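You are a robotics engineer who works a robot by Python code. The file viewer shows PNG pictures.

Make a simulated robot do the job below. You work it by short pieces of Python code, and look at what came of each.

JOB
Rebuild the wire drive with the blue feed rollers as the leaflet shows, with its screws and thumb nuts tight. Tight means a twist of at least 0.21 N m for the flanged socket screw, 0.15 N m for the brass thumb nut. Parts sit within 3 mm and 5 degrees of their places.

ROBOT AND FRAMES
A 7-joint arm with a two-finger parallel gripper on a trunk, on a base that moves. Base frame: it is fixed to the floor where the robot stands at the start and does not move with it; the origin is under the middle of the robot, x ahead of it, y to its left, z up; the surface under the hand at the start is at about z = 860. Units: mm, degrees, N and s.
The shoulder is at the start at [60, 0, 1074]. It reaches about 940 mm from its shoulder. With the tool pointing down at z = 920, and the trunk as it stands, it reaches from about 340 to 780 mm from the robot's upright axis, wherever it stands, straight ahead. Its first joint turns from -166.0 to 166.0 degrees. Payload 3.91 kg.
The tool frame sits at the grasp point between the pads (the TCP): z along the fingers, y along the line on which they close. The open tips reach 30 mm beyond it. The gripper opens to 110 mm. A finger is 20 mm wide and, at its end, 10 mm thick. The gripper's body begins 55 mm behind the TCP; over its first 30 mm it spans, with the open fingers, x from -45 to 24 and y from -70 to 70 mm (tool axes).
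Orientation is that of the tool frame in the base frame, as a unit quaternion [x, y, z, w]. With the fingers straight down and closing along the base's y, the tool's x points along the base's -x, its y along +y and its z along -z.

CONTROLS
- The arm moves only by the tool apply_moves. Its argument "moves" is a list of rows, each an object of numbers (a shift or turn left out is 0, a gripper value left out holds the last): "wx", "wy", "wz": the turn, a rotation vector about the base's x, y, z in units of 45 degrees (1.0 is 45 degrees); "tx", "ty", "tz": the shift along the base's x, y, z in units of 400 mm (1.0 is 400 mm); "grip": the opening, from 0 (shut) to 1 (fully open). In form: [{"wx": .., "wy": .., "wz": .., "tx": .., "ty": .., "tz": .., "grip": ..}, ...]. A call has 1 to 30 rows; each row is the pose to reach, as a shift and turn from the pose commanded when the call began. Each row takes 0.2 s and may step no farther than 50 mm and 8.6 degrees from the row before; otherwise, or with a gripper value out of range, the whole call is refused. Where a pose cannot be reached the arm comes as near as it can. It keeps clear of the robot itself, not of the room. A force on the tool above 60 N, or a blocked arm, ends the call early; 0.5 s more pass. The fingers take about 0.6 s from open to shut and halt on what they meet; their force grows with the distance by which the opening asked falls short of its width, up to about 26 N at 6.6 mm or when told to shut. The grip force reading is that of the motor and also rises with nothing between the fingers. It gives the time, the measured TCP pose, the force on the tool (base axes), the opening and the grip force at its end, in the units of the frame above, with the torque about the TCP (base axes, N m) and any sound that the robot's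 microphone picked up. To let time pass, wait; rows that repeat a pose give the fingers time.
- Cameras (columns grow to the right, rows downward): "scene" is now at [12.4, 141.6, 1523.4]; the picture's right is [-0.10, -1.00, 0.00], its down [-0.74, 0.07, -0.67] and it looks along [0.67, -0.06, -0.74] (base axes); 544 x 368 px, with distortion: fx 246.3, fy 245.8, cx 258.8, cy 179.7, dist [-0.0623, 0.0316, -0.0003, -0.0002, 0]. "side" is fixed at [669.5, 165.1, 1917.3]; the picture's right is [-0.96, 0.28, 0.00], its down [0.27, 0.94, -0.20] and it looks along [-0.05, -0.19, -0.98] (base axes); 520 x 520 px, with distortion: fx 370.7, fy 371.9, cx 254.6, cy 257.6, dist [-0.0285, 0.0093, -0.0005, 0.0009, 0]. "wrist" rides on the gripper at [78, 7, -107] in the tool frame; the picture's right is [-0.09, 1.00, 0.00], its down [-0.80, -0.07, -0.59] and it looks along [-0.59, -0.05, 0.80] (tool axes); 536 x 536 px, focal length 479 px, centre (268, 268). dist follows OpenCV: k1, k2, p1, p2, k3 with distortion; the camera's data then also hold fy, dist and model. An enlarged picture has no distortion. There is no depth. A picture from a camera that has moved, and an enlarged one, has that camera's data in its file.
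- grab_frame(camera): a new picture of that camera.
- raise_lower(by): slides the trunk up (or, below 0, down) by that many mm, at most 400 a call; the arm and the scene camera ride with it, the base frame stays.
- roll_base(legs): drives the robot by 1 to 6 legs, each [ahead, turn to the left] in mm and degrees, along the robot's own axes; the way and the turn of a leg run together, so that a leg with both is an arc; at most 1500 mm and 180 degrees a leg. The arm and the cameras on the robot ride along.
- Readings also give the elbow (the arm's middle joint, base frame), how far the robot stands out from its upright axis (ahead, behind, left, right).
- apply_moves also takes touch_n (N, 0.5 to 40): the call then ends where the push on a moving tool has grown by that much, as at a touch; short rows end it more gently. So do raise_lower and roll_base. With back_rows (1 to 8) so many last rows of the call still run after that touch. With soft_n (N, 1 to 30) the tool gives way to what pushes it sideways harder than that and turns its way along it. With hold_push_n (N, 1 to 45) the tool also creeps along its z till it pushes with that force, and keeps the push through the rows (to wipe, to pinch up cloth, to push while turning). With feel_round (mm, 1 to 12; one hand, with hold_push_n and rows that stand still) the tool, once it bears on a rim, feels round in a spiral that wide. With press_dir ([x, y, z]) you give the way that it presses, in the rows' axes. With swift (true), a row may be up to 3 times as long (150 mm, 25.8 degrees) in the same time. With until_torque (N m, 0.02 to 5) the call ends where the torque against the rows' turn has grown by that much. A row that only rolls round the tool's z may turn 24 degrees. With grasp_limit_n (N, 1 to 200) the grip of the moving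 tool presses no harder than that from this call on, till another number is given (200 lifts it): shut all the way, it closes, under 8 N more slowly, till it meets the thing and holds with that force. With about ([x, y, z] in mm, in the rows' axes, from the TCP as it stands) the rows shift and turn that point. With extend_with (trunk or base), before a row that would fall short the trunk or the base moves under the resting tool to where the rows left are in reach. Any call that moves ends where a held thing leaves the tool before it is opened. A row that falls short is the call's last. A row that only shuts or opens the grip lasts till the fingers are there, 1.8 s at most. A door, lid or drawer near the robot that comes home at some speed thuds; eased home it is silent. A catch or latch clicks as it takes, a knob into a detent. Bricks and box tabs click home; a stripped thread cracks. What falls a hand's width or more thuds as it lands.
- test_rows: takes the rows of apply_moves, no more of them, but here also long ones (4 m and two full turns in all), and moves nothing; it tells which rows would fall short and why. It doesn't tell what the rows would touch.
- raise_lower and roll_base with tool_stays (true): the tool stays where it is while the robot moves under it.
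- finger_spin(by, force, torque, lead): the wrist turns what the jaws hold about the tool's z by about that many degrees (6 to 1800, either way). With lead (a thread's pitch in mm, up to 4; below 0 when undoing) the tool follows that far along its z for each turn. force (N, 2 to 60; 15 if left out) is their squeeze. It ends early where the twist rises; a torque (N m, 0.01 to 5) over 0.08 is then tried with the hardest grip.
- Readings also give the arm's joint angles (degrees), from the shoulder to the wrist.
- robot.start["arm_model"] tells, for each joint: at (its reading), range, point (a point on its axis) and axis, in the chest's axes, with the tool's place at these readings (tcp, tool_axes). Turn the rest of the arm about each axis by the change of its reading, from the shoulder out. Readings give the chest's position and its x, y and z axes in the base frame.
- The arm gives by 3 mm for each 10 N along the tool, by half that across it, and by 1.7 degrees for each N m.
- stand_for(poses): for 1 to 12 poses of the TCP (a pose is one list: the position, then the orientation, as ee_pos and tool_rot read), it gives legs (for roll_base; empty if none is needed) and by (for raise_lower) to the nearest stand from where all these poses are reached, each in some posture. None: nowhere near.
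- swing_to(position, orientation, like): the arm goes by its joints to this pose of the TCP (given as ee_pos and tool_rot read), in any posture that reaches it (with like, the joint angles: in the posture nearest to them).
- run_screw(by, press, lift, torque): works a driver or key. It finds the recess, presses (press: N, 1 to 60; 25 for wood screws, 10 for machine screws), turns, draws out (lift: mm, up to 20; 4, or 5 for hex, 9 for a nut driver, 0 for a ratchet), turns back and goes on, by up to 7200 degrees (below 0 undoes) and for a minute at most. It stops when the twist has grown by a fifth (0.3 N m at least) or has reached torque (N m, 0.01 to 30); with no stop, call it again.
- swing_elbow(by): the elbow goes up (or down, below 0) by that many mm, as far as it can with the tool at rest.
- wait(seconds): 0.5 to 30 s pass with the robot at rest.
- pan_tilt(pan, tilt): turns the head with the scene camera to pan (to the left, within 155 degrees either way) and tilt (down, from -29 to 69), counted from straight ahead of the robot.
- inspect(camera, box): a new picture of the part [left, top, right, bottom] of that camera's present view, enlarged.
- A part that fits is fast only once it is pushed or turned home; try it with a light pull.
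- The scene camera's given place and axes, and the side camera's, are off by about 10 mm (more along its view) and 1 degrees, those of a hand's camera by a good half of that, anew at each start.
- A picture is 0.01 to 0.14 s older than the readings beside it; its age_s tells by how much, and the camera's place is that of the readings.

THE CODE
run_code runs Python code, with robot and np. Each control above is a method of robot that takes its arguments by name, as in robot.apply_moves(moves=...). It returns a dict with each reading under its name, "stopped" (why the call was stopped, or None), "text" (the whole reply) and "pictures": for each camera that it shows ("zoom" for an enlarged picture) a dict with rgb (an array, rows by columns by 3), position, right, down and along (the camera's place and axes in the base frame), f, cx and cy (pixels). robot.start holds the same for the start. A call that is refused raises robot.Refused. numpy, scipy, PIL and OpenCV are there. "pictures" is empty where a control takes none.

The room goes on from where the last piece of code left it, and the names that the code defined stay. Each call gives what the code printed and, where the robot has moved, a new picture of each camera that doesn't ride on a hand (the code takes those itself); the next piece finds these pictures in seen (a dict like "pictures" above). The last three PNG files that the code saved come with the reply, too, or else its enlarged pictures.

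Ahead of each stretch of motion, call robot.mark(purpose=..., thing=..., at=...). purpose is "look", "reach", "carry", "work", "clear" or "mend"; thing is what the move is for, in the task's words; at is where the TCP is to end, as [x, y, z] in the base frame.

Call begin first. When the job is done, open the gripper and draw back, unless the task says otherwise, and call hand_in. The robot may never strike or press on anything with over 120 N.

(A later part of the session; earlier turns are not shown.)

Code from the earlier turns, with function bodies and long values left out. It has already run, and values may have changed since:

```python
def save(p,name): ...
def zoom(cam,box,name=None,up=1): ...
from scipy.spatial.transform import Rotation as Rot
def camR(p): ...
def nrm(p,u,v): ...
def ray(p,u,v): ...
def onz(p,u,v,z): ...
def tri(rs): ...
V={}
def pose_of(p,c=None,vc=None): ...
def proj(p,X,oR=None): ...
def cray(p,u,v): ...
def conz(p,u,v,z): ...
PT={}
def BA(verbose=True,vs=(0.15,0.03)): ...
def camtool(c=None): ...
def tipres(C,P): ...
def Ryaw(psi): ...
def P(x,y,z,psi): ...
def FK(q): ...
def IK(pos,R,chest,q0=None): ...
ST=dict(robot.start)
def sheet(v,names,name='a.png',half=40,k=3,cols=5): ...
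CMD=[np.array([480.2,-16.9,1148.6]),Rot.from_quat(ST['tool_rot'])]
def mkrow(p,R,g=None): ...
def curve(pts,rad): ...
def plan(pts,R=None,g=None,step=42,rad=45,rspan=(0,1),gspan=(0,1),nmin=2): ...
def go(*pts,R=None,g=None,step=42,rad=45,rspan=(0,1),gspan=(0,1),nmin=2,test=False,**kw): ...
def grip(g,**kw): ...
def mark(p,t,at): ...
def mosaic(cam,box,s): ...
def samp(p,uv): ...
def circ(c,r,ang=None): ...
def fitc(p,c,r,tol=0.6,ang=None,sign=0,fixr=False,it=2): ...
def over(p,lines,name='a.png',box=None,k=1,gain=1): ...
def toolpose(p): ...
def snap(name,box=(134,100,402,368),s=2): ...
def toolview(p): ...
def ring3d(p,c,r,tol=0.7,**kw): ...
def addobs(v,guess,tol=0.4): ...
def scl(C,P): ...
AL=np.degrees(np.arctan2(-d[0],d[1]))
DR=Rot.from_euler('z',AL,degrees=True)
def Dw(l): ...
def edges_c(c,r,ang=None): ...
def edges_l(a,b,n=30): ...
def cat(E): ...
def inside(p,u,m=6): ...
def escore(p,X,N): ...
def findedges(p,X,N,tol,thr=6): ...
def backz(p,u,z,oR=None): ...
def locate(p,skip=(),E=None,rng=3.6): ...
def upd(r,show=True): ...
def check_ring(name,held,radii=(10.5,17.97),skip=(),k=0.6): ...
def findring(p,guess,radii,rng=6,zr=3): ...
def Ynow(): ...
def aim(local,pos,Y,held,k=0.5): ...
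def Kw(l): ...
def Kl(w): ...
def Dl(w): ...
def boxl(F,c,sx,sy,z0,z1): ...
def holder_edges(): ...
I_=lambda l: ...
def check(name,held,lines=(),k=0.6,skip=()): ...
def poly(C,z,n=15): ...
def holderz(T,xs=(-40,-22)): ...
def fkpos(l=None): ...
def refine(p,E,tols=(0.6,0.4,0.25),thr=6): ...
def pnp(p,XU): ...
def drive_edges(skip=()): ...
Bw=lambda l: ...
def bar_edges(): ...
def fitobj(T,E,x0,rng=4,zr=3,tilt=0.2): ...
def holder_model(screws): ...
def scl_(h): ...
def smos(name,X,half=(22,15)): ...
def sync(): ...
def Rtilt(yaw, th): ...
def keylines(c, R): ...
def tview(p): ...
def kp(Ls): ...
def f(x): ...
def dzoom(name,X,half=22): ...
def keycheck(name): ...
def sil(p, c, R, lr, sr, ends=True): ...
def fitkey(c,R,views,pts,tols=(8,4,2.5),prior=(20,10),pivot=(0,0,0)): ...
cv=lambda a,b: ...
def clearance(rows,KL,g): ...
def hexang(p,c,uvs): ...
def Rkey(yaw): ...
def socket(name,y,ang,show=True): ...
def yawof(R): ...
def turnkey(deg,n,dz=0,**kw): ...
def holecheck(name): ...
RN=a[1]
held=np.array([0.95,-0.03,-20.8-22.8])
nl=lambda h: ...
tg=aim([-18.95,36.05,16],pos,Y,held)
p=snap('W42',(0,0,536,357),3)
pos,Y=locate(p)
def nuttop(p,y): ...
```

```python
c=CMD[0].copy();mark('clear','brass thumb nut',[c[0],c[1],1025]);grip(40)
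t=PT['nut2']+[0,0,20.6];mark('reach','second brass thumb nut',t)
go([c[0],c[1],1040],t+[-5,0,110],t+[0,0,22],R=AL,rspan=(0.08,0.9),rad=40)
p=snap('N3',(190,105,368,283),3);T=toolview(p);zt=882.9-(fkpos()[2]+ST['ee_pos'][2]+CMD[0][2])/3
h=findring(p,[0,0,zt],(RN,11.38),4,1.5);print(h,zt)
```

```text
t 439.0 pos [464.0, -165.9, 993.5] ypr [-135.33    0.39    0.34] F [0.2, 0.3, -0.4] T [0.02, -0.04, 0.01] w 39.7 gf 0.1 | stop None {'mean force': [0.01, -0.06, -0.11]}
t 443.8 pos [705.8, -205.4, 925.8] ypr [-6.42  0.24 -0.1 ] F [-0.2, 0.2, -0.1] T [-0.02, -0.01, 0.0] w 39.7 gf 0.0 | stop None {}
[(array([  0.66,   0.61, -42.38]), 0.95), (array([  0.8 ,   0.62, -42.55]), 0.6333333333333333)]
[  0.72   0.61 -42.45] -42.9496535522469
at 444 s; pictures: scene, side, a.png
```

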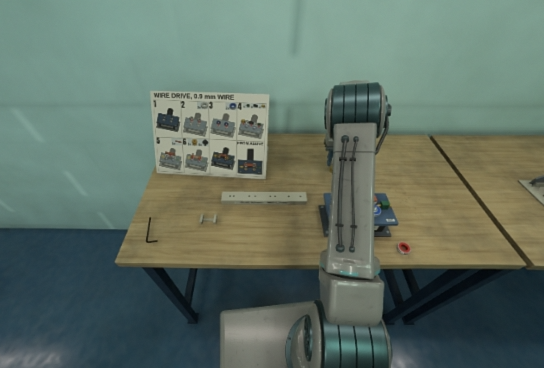

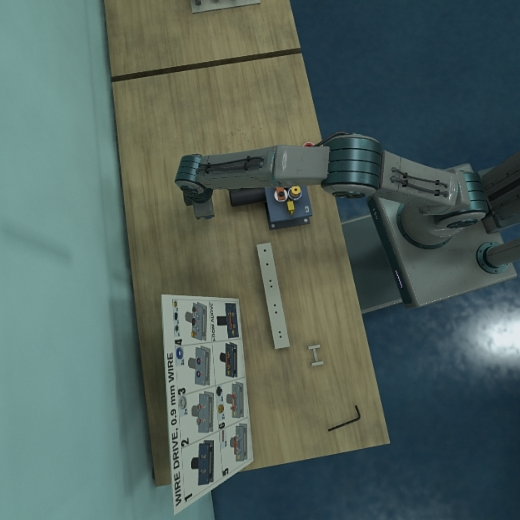

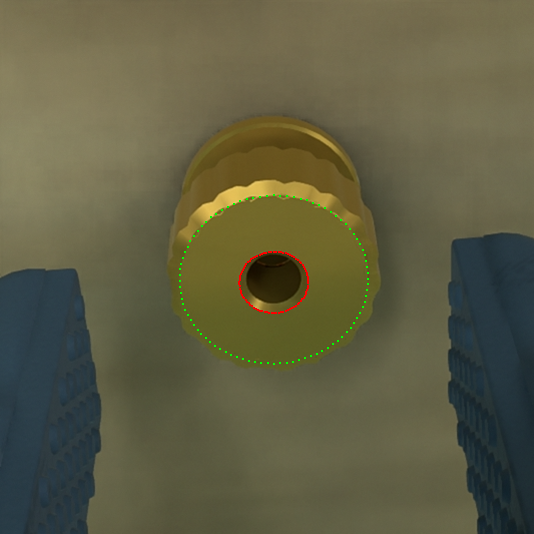

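```python
print(CMD[0],h,ST.keys())
c=CMD[0]+Ynow().apply((np.array(h)-[0,0,-20.6])*[0.8,0.6,1]);print(c)
mark('reach','second brass thumb nut',c)
go(c,step=12);grip(0)
print({k:ST[k] for k in ST if k not in('text','pictures')})
p=snap('N5',(190,120,368,298),3);h=findring(p,[0,0,-20.8],(RN,11.4),2,1.5); held=h-[0,0,22.8];print(h,held)
```

```text
[ 707.08 -206.08  925.63] [  0.72   0.61 -42.45] dict_keys(['stopped', 'text', 't', 'ee_pos', 'tool_rot', 'wrist_force', 'ft_torque', 'width', 'gripper_force', 'joint angles', 'elbow', 'trunk travel left (down, up)', 'robot x, y, heading', 'stands out', 'chest position', 'chest axes', 'head pan, tilt', 'pictures', 'arm_model', "joints allow a turn about the tool's z of", 'mean force', 'stopped in row 7', 'heard', 'stopped in row 8', 'stopped in row 2', 'stopped in row 9', 'fingers rolled', 'strokes', 'stopped in row 15', 'stopped in row 14'])
[ 707.7  -205.78  903.78]
t 444.7 pos [707.8, -204.7, 903.7] ypr [-6.42  0.12 -0.11] F [-0.4, -0.1, -0.5] T [0.0, -0.05, -0.04] w 39.7 gf 0.0 | stop None {}
t 445.3 pos [707.9, -204.8, 903.2] ypr [-6.42  0.12 -0.11] F [0.2, -0.3, 0.8] T [0.0, 0.01, 0.01] w 24.5 gf 25.8 | stop None {'mean force': [-0.19, -0.48, 0.15]}
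{'stopped': None, 't': 445.3, 'ee_pos': [707.9, -204.8, 903.2], 'tool_rot': [0.056, 0.998, -0.001, -0.001], 'wrist_force': [0.2, -0.3, 0.8], 'ft_torque': [0.0, 0.01, 0.01], 'width': 24.5, 'gripper_force': 25.8, 'joint angles': [10.1, 50.7, -15.7, 77.5, 14.9, 53.9, -22.7], 'elbow': [439.1, -62.7, 1288.6], 'trunk travel left (down, up)': [-519.0, 91.0], 'robot x, y, heading': [69.8, 1.0, 0.0], 'stands out': [698.0, 250.0, 258.0, 264.0], 'chest position': [69.5, 0.1, 1073.2], 'chest axes': [[1.0, 0.0001, -0.0001], [-0.0001, 1.0, 0.0], [0.0001, 0.0, 1.0]], 'head pan, tilt': [-5.5, 47.6], 'arm_model': {'at': [0.55, -3.42, -2.09, 116.52, -0.14, 66.9, -2.58], 'range': [[-164.0, 164.0], [-84.0, 118.0], [-147.0, 147.0], [2.0, 147.0], [-164.0, 164.0], [-115.0, 115.0], [-172.0, 172.0]], 'point': [[60.0, -0.1, -159.9], [60.0, -0.1, 0.1], [53.2, 0.0, 113.9], [75.0, -1.6, 381.6], [192.7, -7.0, 372.5], [411.4, -16.9, 279.1], [411.4, -16.9, 209.1]], 'axis': [[0.0, 0.0001, -1.0], [0.0095, 1.0, 0.0001], [-0.0596, 0.0005, 0.9982], [0.0459, 0.9989, 0.0022], [0.9189, -0.0414, -0.3923], [0.045, 0.999, 0.0], [-0.0001, 0.0, -1.0]], 'slides': [False, False, False, False, False, False, False], 'tcp': [411.4, -16.9, 74.1], 'tool_axes': [[-1.0, -0.0001, 0.0001], [-0.0001, 1.0, 0.0], [-0.0001, 0.0, -1.0]]}, "joints allow a turn about the tool's z of": [220.0, -190.0], 'mean force': [-0.19, -0.48, 0.15], 'stopped in row 7': "the force on the tool changed by as much as was asked; the commanded pose now lies on the row's line, as far along as the tool got", 'heard': 'snap', 'stopped in row 8': "the force on the tool changed by as much as was asked; the commanded pose now lies on the row's line, as far along as the tool got", 'stopped in row 2': "the force on the tool changed by as much as was asked; the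 commanded pose now lies on the row's line, as far along as the tool got", 'stopped in row 9': "the force on the tool changed by as much as was asked; the commanded pose now lies on the row's line, as far along as the tool got", 'fingers rolled': 1443.0, 'strokes': 10, 'stopped in row 15': "the force on the tool changed by as much as was asked; the commanded pose now lies on the row's line, as far along as the tool got", 'stopped in row 14': 'the torque grew by the amount asked; the commanded pose is now the measured one'}
[(array([ -0.97,   0.02, -20.3 ]), 0.975), (array([ -0.59,  -0.  , -20.89]), 0.8166666666666667)]
[ -0.74   0.   -20.67] [ -0.74   0.   -43.47]
at 445 s; pictures: scene, side, a.png
```

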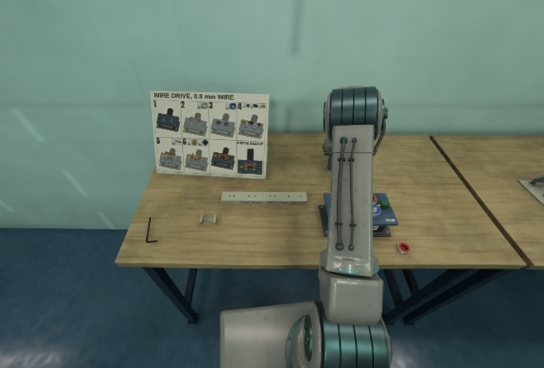

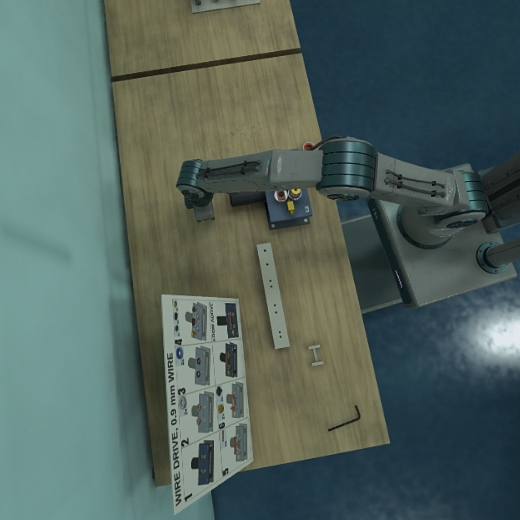

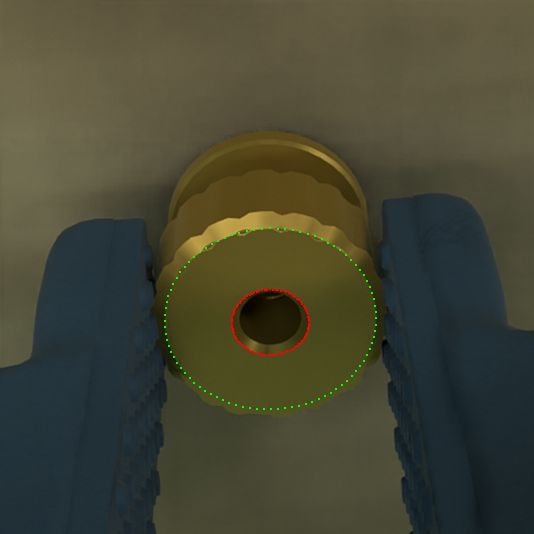

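```python
tg=Dw([-18.95,-35.95,16])-DR.apply(held);print(tg)
mark('carry','second brass thumb nut',tg)
go([c[0],c[1],1030],tg+[0,0,62],tg+[0,0,17],rad=45)
pos,Y=check('W43',held,nl(held))
```

```text
[ 456.84 -237.14  991.36]
t 448.3 pos [456.4, -237.7, 1010.1] ypr [-6.42  0.24 -0.1 ] F [-0.1, 0.5, 0.0] T [0.01, 0.0, 0.01] w 24.5 gf 25.9 | stop None {}
locate vc [-2.29 -0.09 -0.59  0.08 -0.05  0.02] inl 118 / 283 tool [ 457.72 -237.79 1009.51] [-6.33  0.15  0.01] cmd [ 456.84 -237.14 1008.36]
in drive [-18.12 -36.5   34.15]
at 448 s; pictures: scene, side, a.png
```

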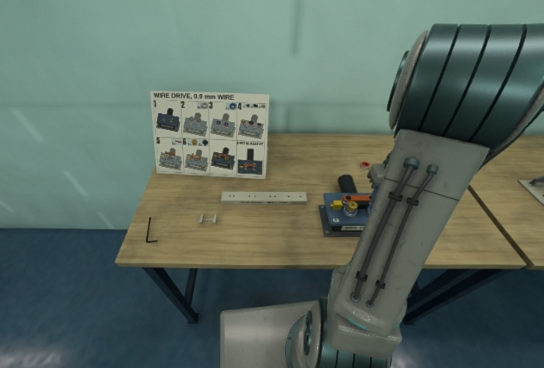

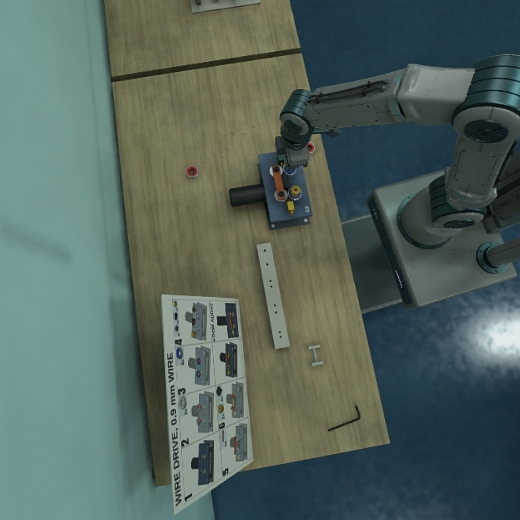

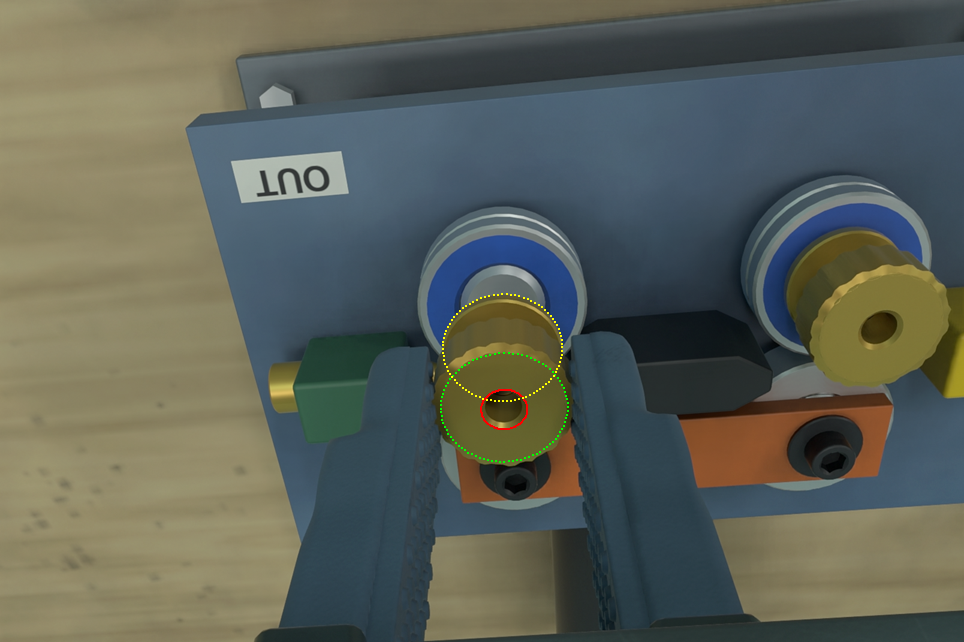

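```python
tg=aim([-18.95,-35.95,16],pos,Y,held);print(tg)
go([tg[0],tg[1],pos[2]-2],tg+[0,0,1.5],step=2.5,rad=1,touch_n=4)
pos,Y=check('W44',held,nl(held))
```

```text
[ 456.95 -237.15  991.36]
t 450.6 pos [457.3, -237.6, 996.0] ypr [-6.42  0.12 -0.11] F [0.4, -0.1, 0.5] T [-0.02, -0.06, -0.02] w 24.5 gf 25.7 | stop stopped in row 9: the force on the tool changed by as much as was asked; the commanded pose now lies on the row's line, as far along as the tool got {}
locate vc [ 0.78 -1.85  0.86  0.51 -0.37  0.07] inl 109 / 280 tool [ 458.91 -237.82  997.57] [-6.25 -0.22  0.49] cmd [ 457.3 -237.6  996. ]
in drive [-16.7  -36.01  22.21]
at 451 s; pictures: scene, side, a.png
```

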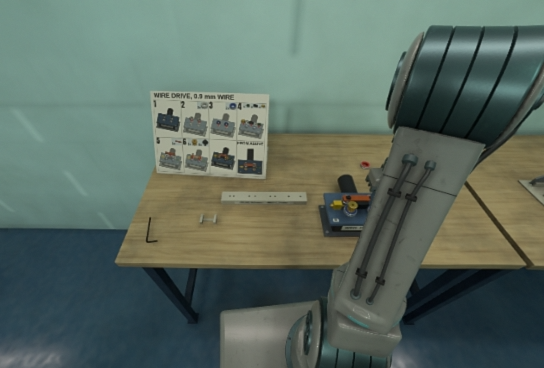

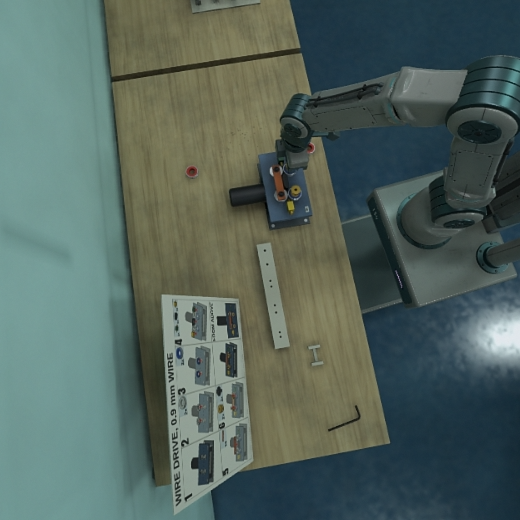

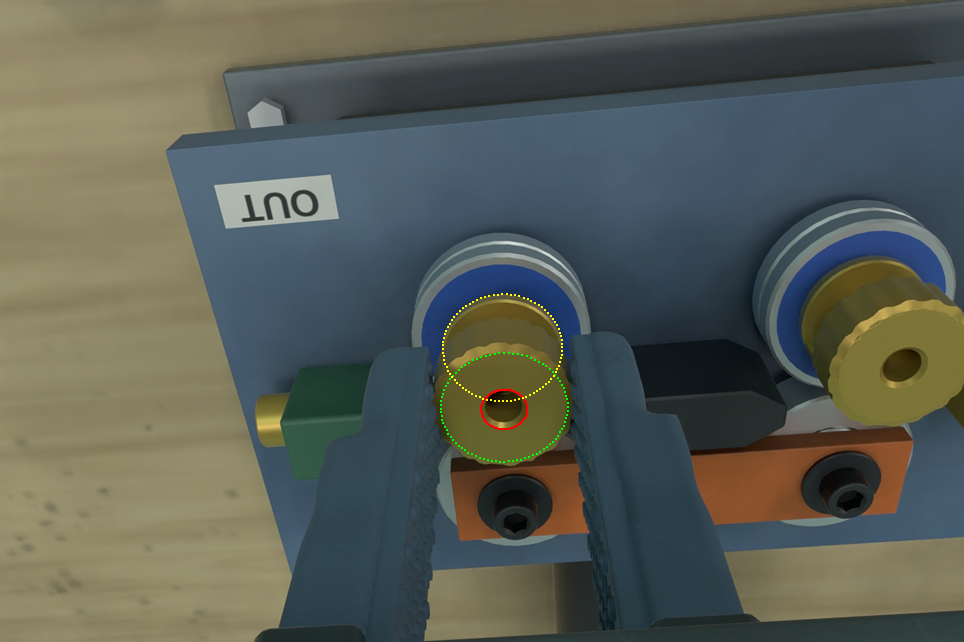

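```python
import inspect as _i
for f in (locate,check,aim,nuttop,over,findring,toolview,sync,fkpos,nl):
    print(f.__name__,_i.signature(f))
print(fkpos(),Dl(fkpos()+Ynow().apply(held)),CMD[0])
p=snap('W45',(130,90,410,370),3)
print(p.keys())
pos,Y=locate(p);print(Dl(pos+Y.apply(held)))
p2=snap('W46',(0,0,536,357),3)
pos,Y=locate(p2);print(Dl(pos+Y.apply(held)))
```

```text
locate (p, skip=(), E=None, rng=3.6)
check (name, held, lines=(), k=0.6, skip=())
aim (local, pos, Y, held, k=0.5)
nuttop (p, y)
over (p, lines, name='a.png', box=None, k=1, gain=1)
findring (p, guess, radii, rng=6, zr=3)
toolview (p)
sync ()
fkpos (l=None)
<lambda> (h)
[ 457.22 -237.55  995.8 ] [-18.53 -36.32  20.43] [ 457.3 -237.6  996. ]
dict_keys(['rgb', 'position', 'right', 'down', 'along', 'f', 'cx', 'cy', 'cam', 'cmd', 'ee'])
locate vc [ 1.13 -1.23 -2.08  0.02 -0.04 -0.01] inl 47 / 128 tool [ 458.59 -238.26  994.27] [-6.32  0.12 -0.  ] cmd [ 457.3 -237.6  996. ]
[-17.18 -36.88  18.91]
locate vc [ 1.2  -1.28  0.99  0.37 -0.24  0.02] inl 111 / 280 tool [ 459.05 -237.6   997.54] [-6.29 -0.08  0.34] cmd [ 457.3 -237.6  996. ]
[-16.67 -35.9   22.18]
at 451 s; pictures: 1507_zoom.png, 1508_zoom.png, 1509_zoom.png
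```

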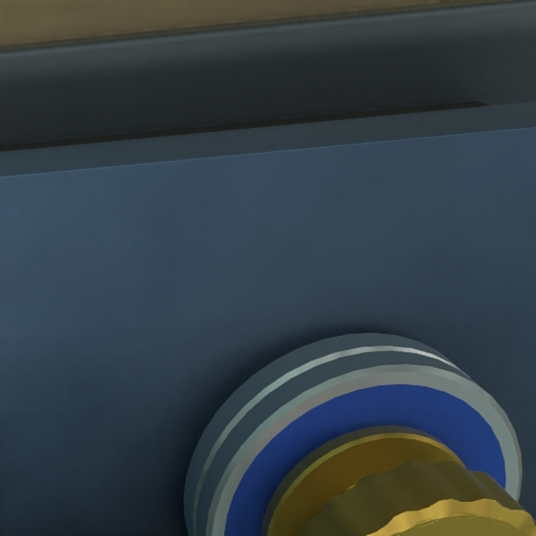

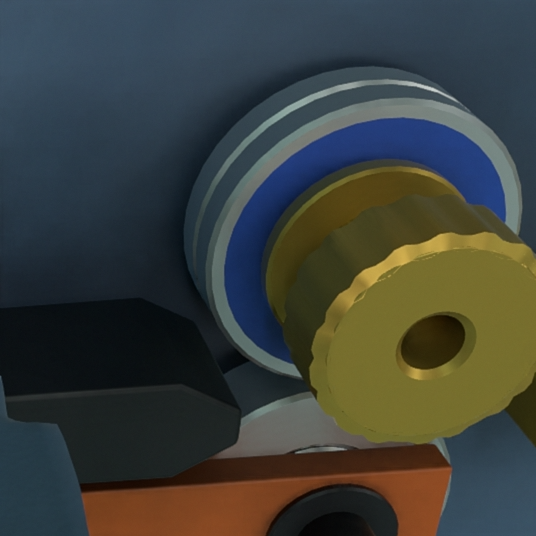

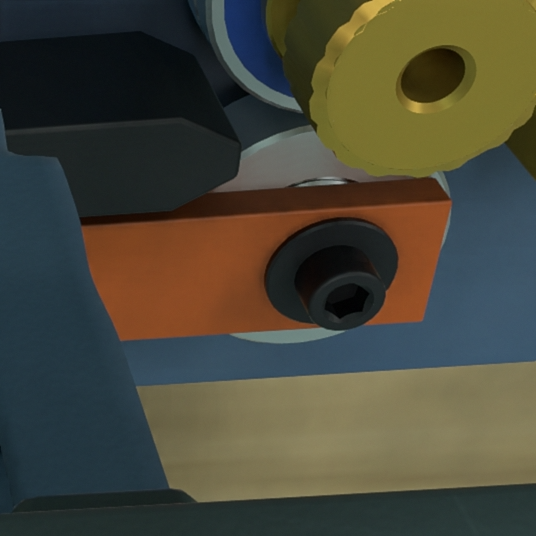

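```python
print(list(V.keys())[-14:])
from PIL import Image
ims=[]
for n in ['W39','W40','W41','W42','W43','W44']:
    if n in V:
        print(n,V[n]['rgb'].shape,V[n]['ee'],V[n]['cmd'][0])
        im=V[n]['rgb'][300:850,600:1100]
        ims.append(im)
Image.fromarray(np.vstack([np.hstack(ims[:3]),np.hstack(ims[3:6])])).save('a.png')
```

```text
['K19', 'K20', 'K21', 'N1', 'N2', 'W40', 'W41', 'W42', 'N3', 'N5', 'W43', 'W44', 'W45', 'W46']
W40 (1071, 1608, 3) [ 464.7 -166.4 1006.6] [ 463.1  -165.36 1008.5 ]
W41 (1071, 1608, 3) [ 462.9 -165.7  996.4] [ 462.9 -165.7  996.4]
W42 (1071, 1608, 3) [ 464.  -165.9  993.6] [ 464.2  -165.95  993.14]
W43 (1071, 1608, 3) [ 456.4 -237.7 1010.1] [ 456.84 -237.14 1008.36]
W44 (1071, 1608, 3) [ 457.3 -237.6  996. ] [ 457.3 -237.6  996. ]
Traceback (most recent call last):
  File "code108", line 9, in <module>
    Image.fromarray(np.vstack([np.hstack(ims[:3]),np.hstack(ims[3:6])])).save('a.png')
                    ~~~~~~~~~^^^^^^^^^^^^^^^^^^^^^^^^^^^^^^^^^^^^^^^^^^
ValueError: all the input array dimensions except for the concatenation axis must match exactly, but along dimension 1, the array at index 0 has size 1500 and the array at index 1 has size 1000
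at 451 s; pictures: none, as the robot has not moved
```

```python
ims=[np.clip(V[n]['rgb'][330:830,600:1080]*1.3,0,255).astype('uint8') for n in ['W41','W44','W42']]
Image.fromarray(np.hstack(ims)).save('a.png')
for n in ['W40','W41','W42']:
    pos_,Y_=locate(V[n]);print(n,Dl(pos_),Dl(np.array(V[n]['ee'])))
for n in ['W43','W44']:
    pos_,Y_=locate(V[n]);print(n,Dl(pos_),Dl(np.array(V[n]['ee'])))
```

```text
locate vc [-1.75 -0.7   0.36  0.22 -0.14  0.15] inl 211 / 381 tool [ 463.65 -166.6  1007.21] [-6.02 -0.13  0.15] cmd [ 457.3 -237.6  996. ]
W40 [-19.22  34.91  75.31] [-18.2   35.22  74.7 ]
locate vc [-2.48  0.12 -0.55  0.36 -0.18  0.19] inl 187 / 373 tool [ 462.74 -165.56  996.11] [-6.03 -0.35  0.17] cmd [ 457.3 -237.6  996. ]
W41 [-20.24  35.84  64.21] [-20.06  35.72  64.5 ]
locate vc [-0.29  1.58 -0.48 -0.26 -0.03  0.05] inl 140 / 311 tool [ 464.12 -165.5   992.88] [-131.13    0.38    0.04] cmd [ 457.3 -237.6  996. ]
W42 [-18.87  36.06  60.98] [-18.95  35.64  61.7 ]
locate vc [-2.29 -0.09 -0.59  0.08 -0.05  0.02] inl 118 / 283 tool [ 457.72 -237.79 1009.51] [-6.33  0.15  0.01] cmd [ 457.3 -237.6  996. ]
W43 [-17.28 -36.5   77.62] [-18.59 -36.56  78.2 ]
locate vc [ 0.78 -1.85  0.86  0.51 -0.37  0.07] inl 109 / 280 tool [ 458.91 -237.82  997.57] [-6.25 -0.22  0.49] cmd [ 457.3 -237.6  996. ]
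W44 [-16.09 -36.4   65.68] [-17.71 -36.36  64.1 ]
at 451 s; pictures: a.png
```

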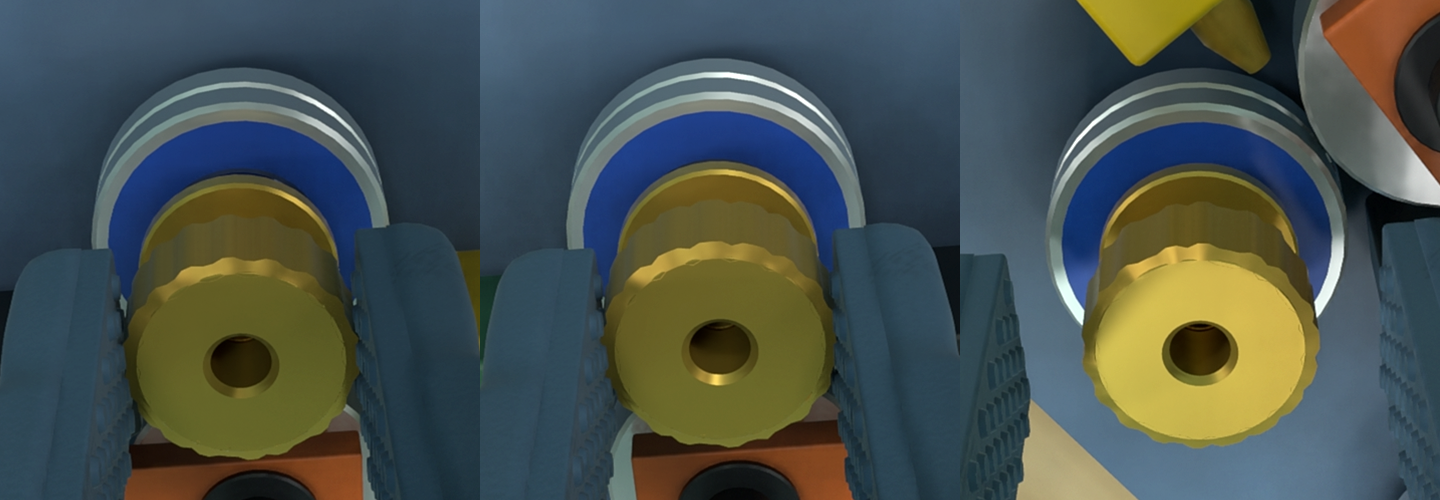

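```python
mark('work','second brass thumb nut',CMD[0]+[-0.4,0,-4])
go(CMD[0]+[-0.4,0.05,-0.5])
r=upd(robot.finger_spin(by=1800,force=15,torque=0.25,lead=1.0));sync();print(r['text'])
p=snap('W47',(0,0,536,357),3);pos,Y=locate(p);nuttop(p,-35.95);over(p,nl(Dw([-18.95,-35.95,16])),k=0.6)
```

```text
t 451.0 pos [457.2, -237.5, 996.0] ypr [-6.42  0.12 -0.11] F [2.5, -0.2, 0.4] T [0.03, 0.02, 0.01] w 24.5 gf 26.4 | stop None {}
t 508.8 pos [456.3, -237.1, 992.4] ypr [-119.17    0.3    -0.17] F [0.3, 0.0, 0.0] T [0.0, -0.01, 0.01] w 38.6 gf 0.1 | stop the twist at the wrist rose to the torque asked for {'mean force': [-0.06, -0.3, 0.21], 'fingers rolled': 1431.0, 'strokes': 10}
t: 508.8
ee_pos: [456.3, -237.1, 992.4]
tool_rot: [0.862, 0.506, -0.003, 0.0]
wrist_force: [0.3, 0.0, 0.0]
mean force: [-0.06, -0.3, 0.21]
ft_torque: [0.0, -0.01, 0.01]
width: 38.6
gripper_force: 0.1
joint angles: [1.5, 19.8, -40.0, 121.5, 17.8, 44.6, 66.5]
elbow: [285.5, -31.0, 1421.5]
trunk travel left (down, up): [-519.0, 91.0]
robot x, y, heading: [69.9, 1.1, 0.0]
stands out: [456.0, 250.0, 258.0, 297.0]
chest position: [69.5, 0.2, 1073.5]
chest axes: [[1.0, 0.0001, 0.0], [-0.0001, 1.0, 0.0], [0.0, 0.0, 1.0]]
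head pan, tilt: [-5.5, 47.6]
fingers rolled: 1431.0
strokes: 10
stopped: the twist at the wrist rose to the torque asked for
locate vc [-0.32  1.62 -0.67 -0.2   0.01 -0.08] inl 97 / 216 tool [ 456.18 -237.01  992.45] [-119.18    0.18   -0.32] cmd [ 456.6  -237.32  992.21]
nut top [-18.98 -35.93  39.55] (np.float64(4.184379781695968), 0.9833333333333333)
at 509 s; pictures: scene, side, a.png
```

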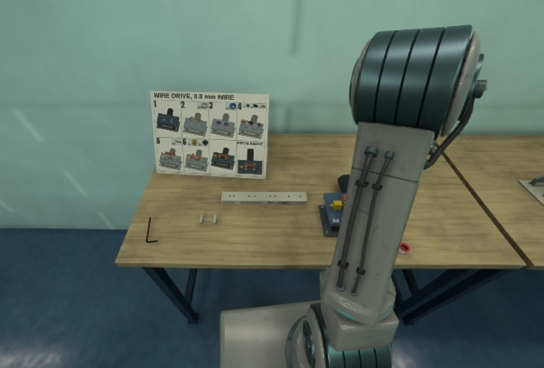

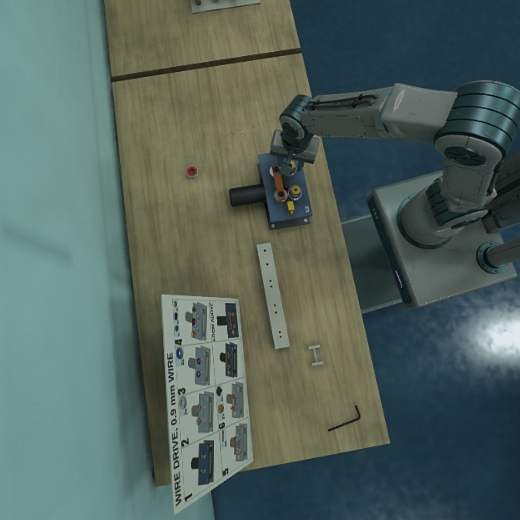

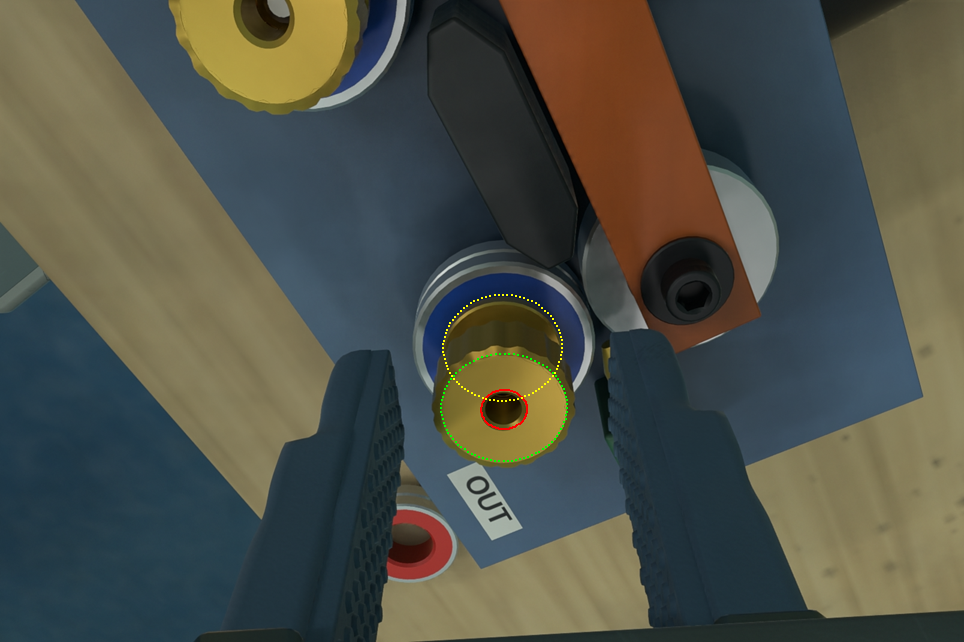

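```python
e=np.array([497,-125,1125.])
mark('clear','wire drive',e)
go(CMD[0]+[0,0,65],e,rad=35)
p=snap('F1',(0,0,536,536),3)
Image.fromarray(np.clip(p['rgb']*1.2,0,255).astype('uint8')).resize((1200,1200),Image.LANCZOS).save('a.png')
zoom('side',[235,135,345,245],'b.png',2)
```

```text
t 510.8 pos [496.9, -125.0, 1125.7] ypr [-119.17    0.3    -0.17] F [0.5, -0.1, -0.4] T [0.01, 0.04, 0.02] w 38.6 gf 0.1 | stop None {}
at 511 s; pictures: scene, side, a.png, b.png
```

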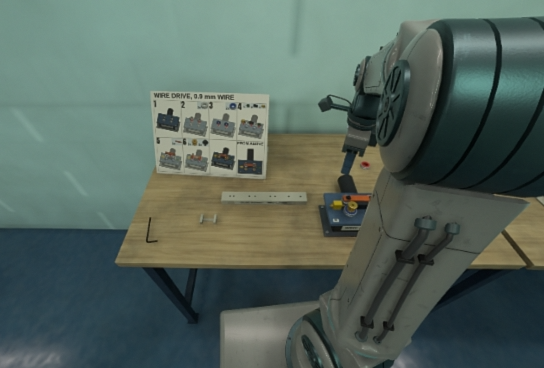

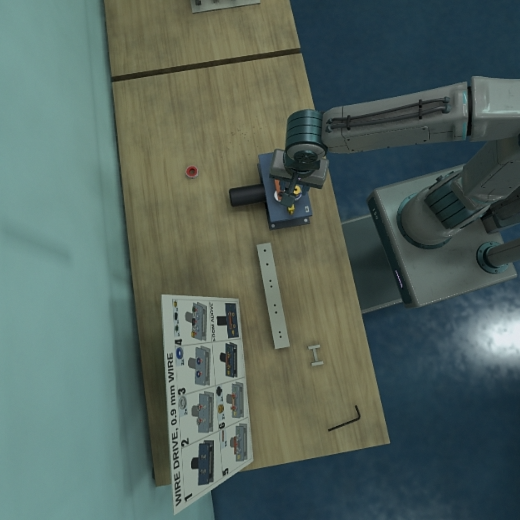

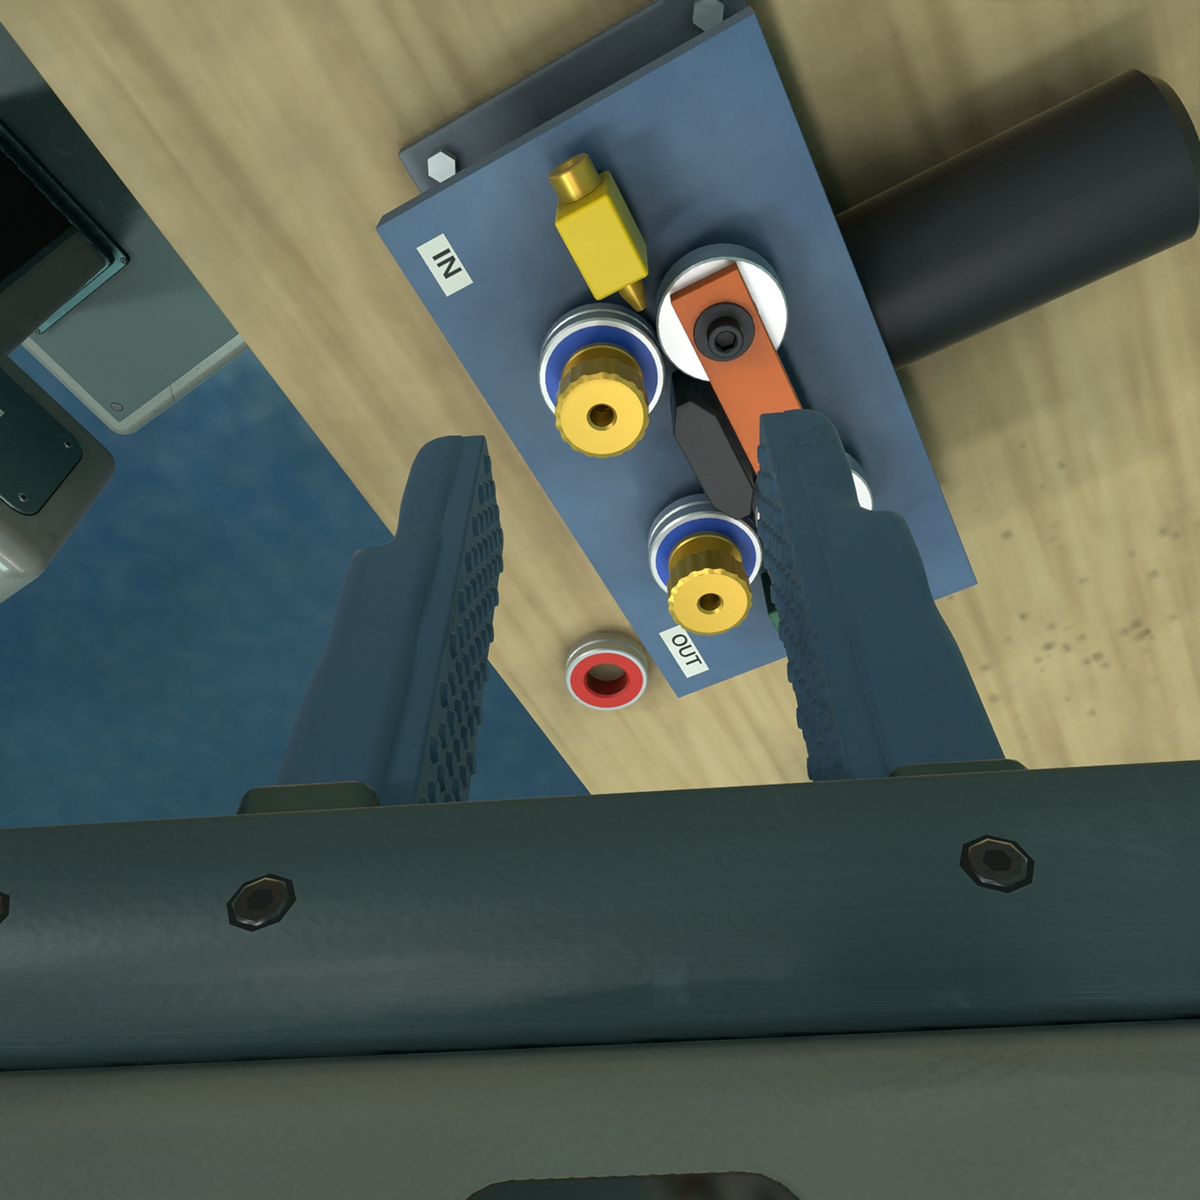

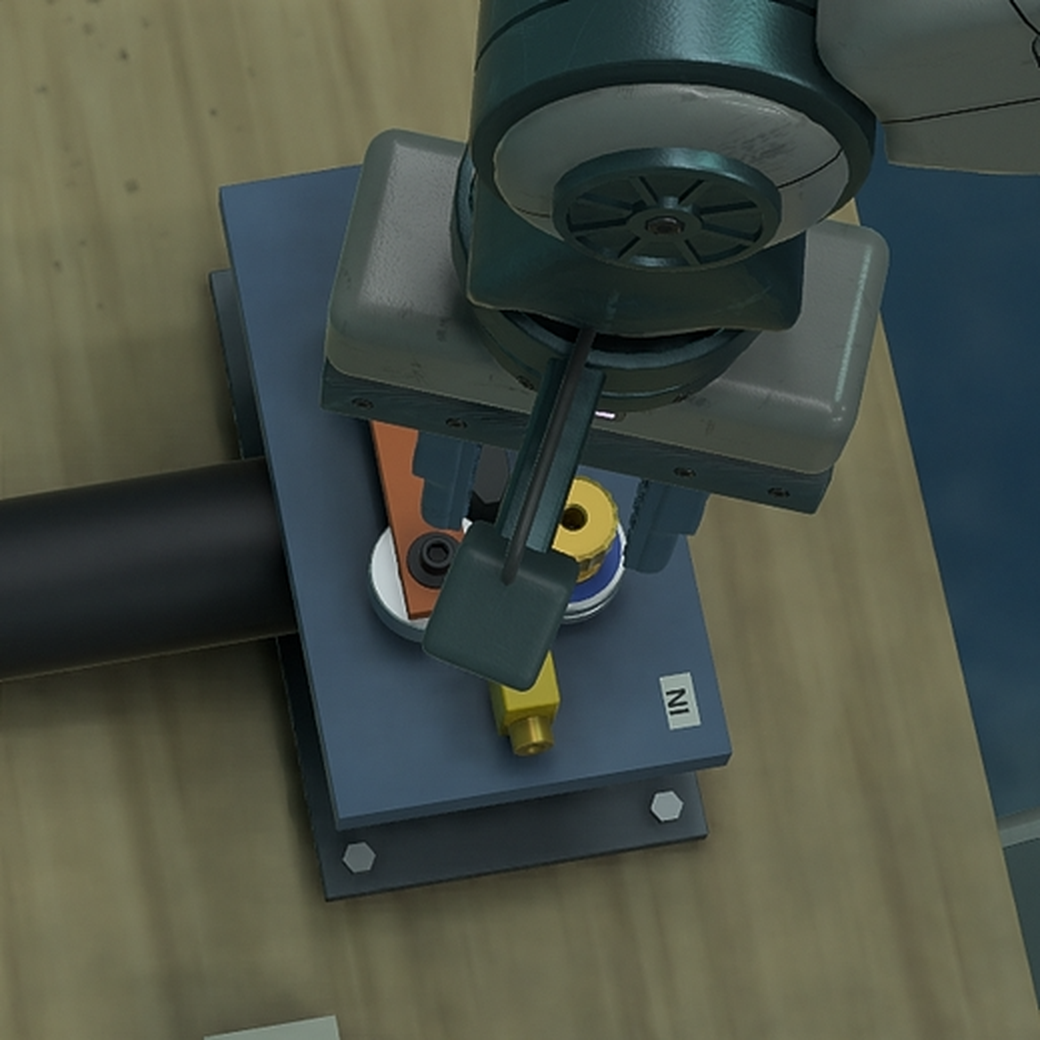

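```python
zoom('scene',[148,85,274,182],'a.png',2)
zoom('scene',[208,138,270,180],'b.png',2)
zoom('scene',[178,98,270,142],'c.png',2)
```

```text
at 511 s; pictures: a.png, b.png, c.png
```

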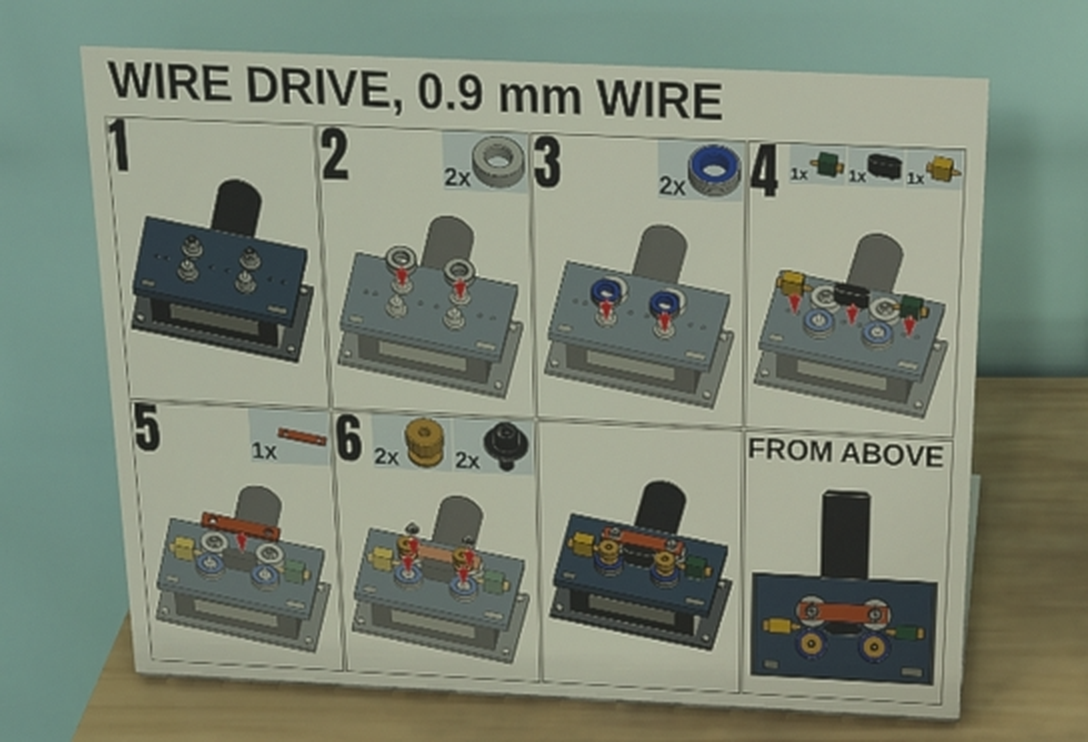

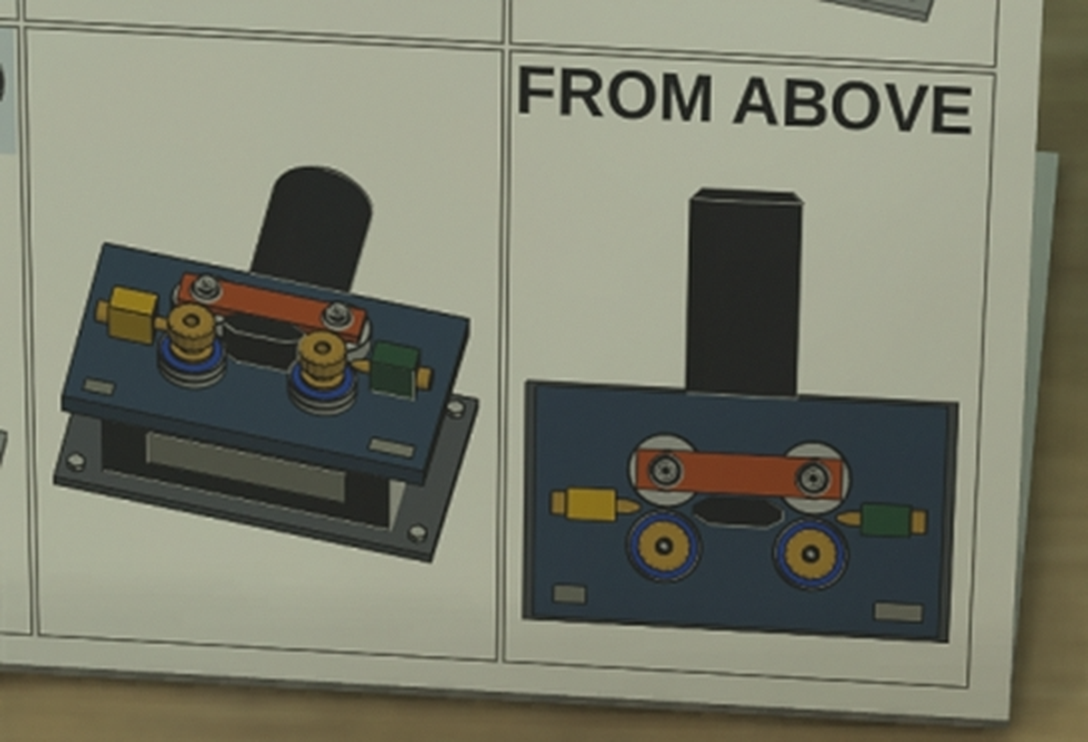

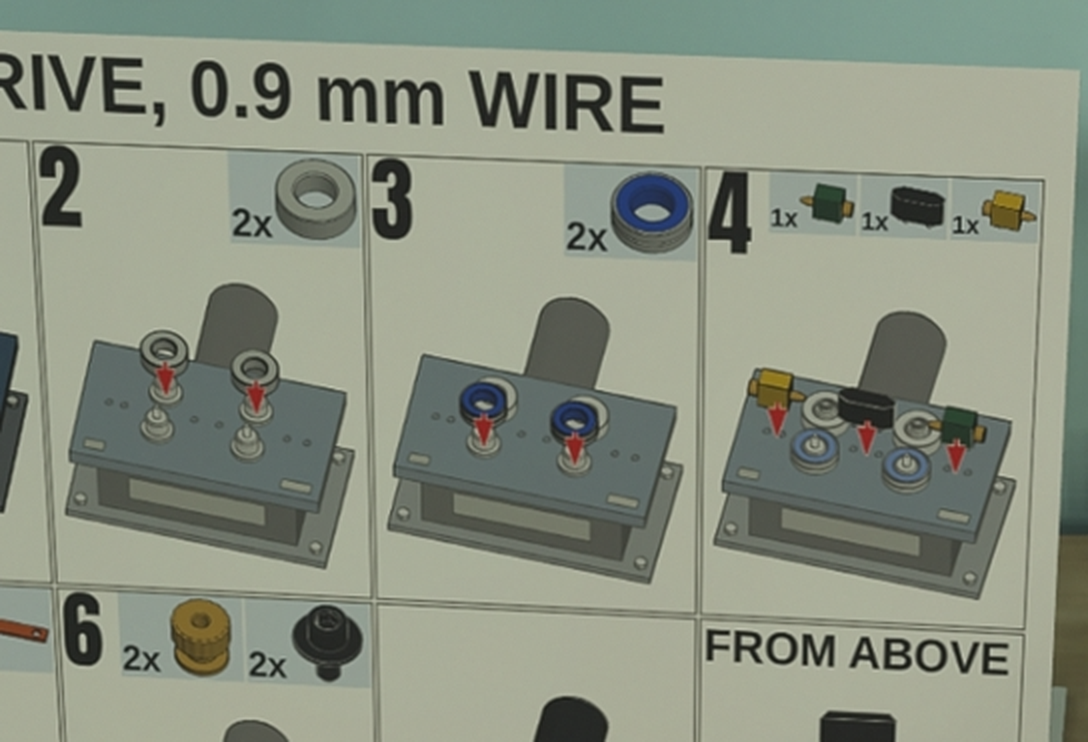

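Request:
hand_in()

```text
Handed in.
```

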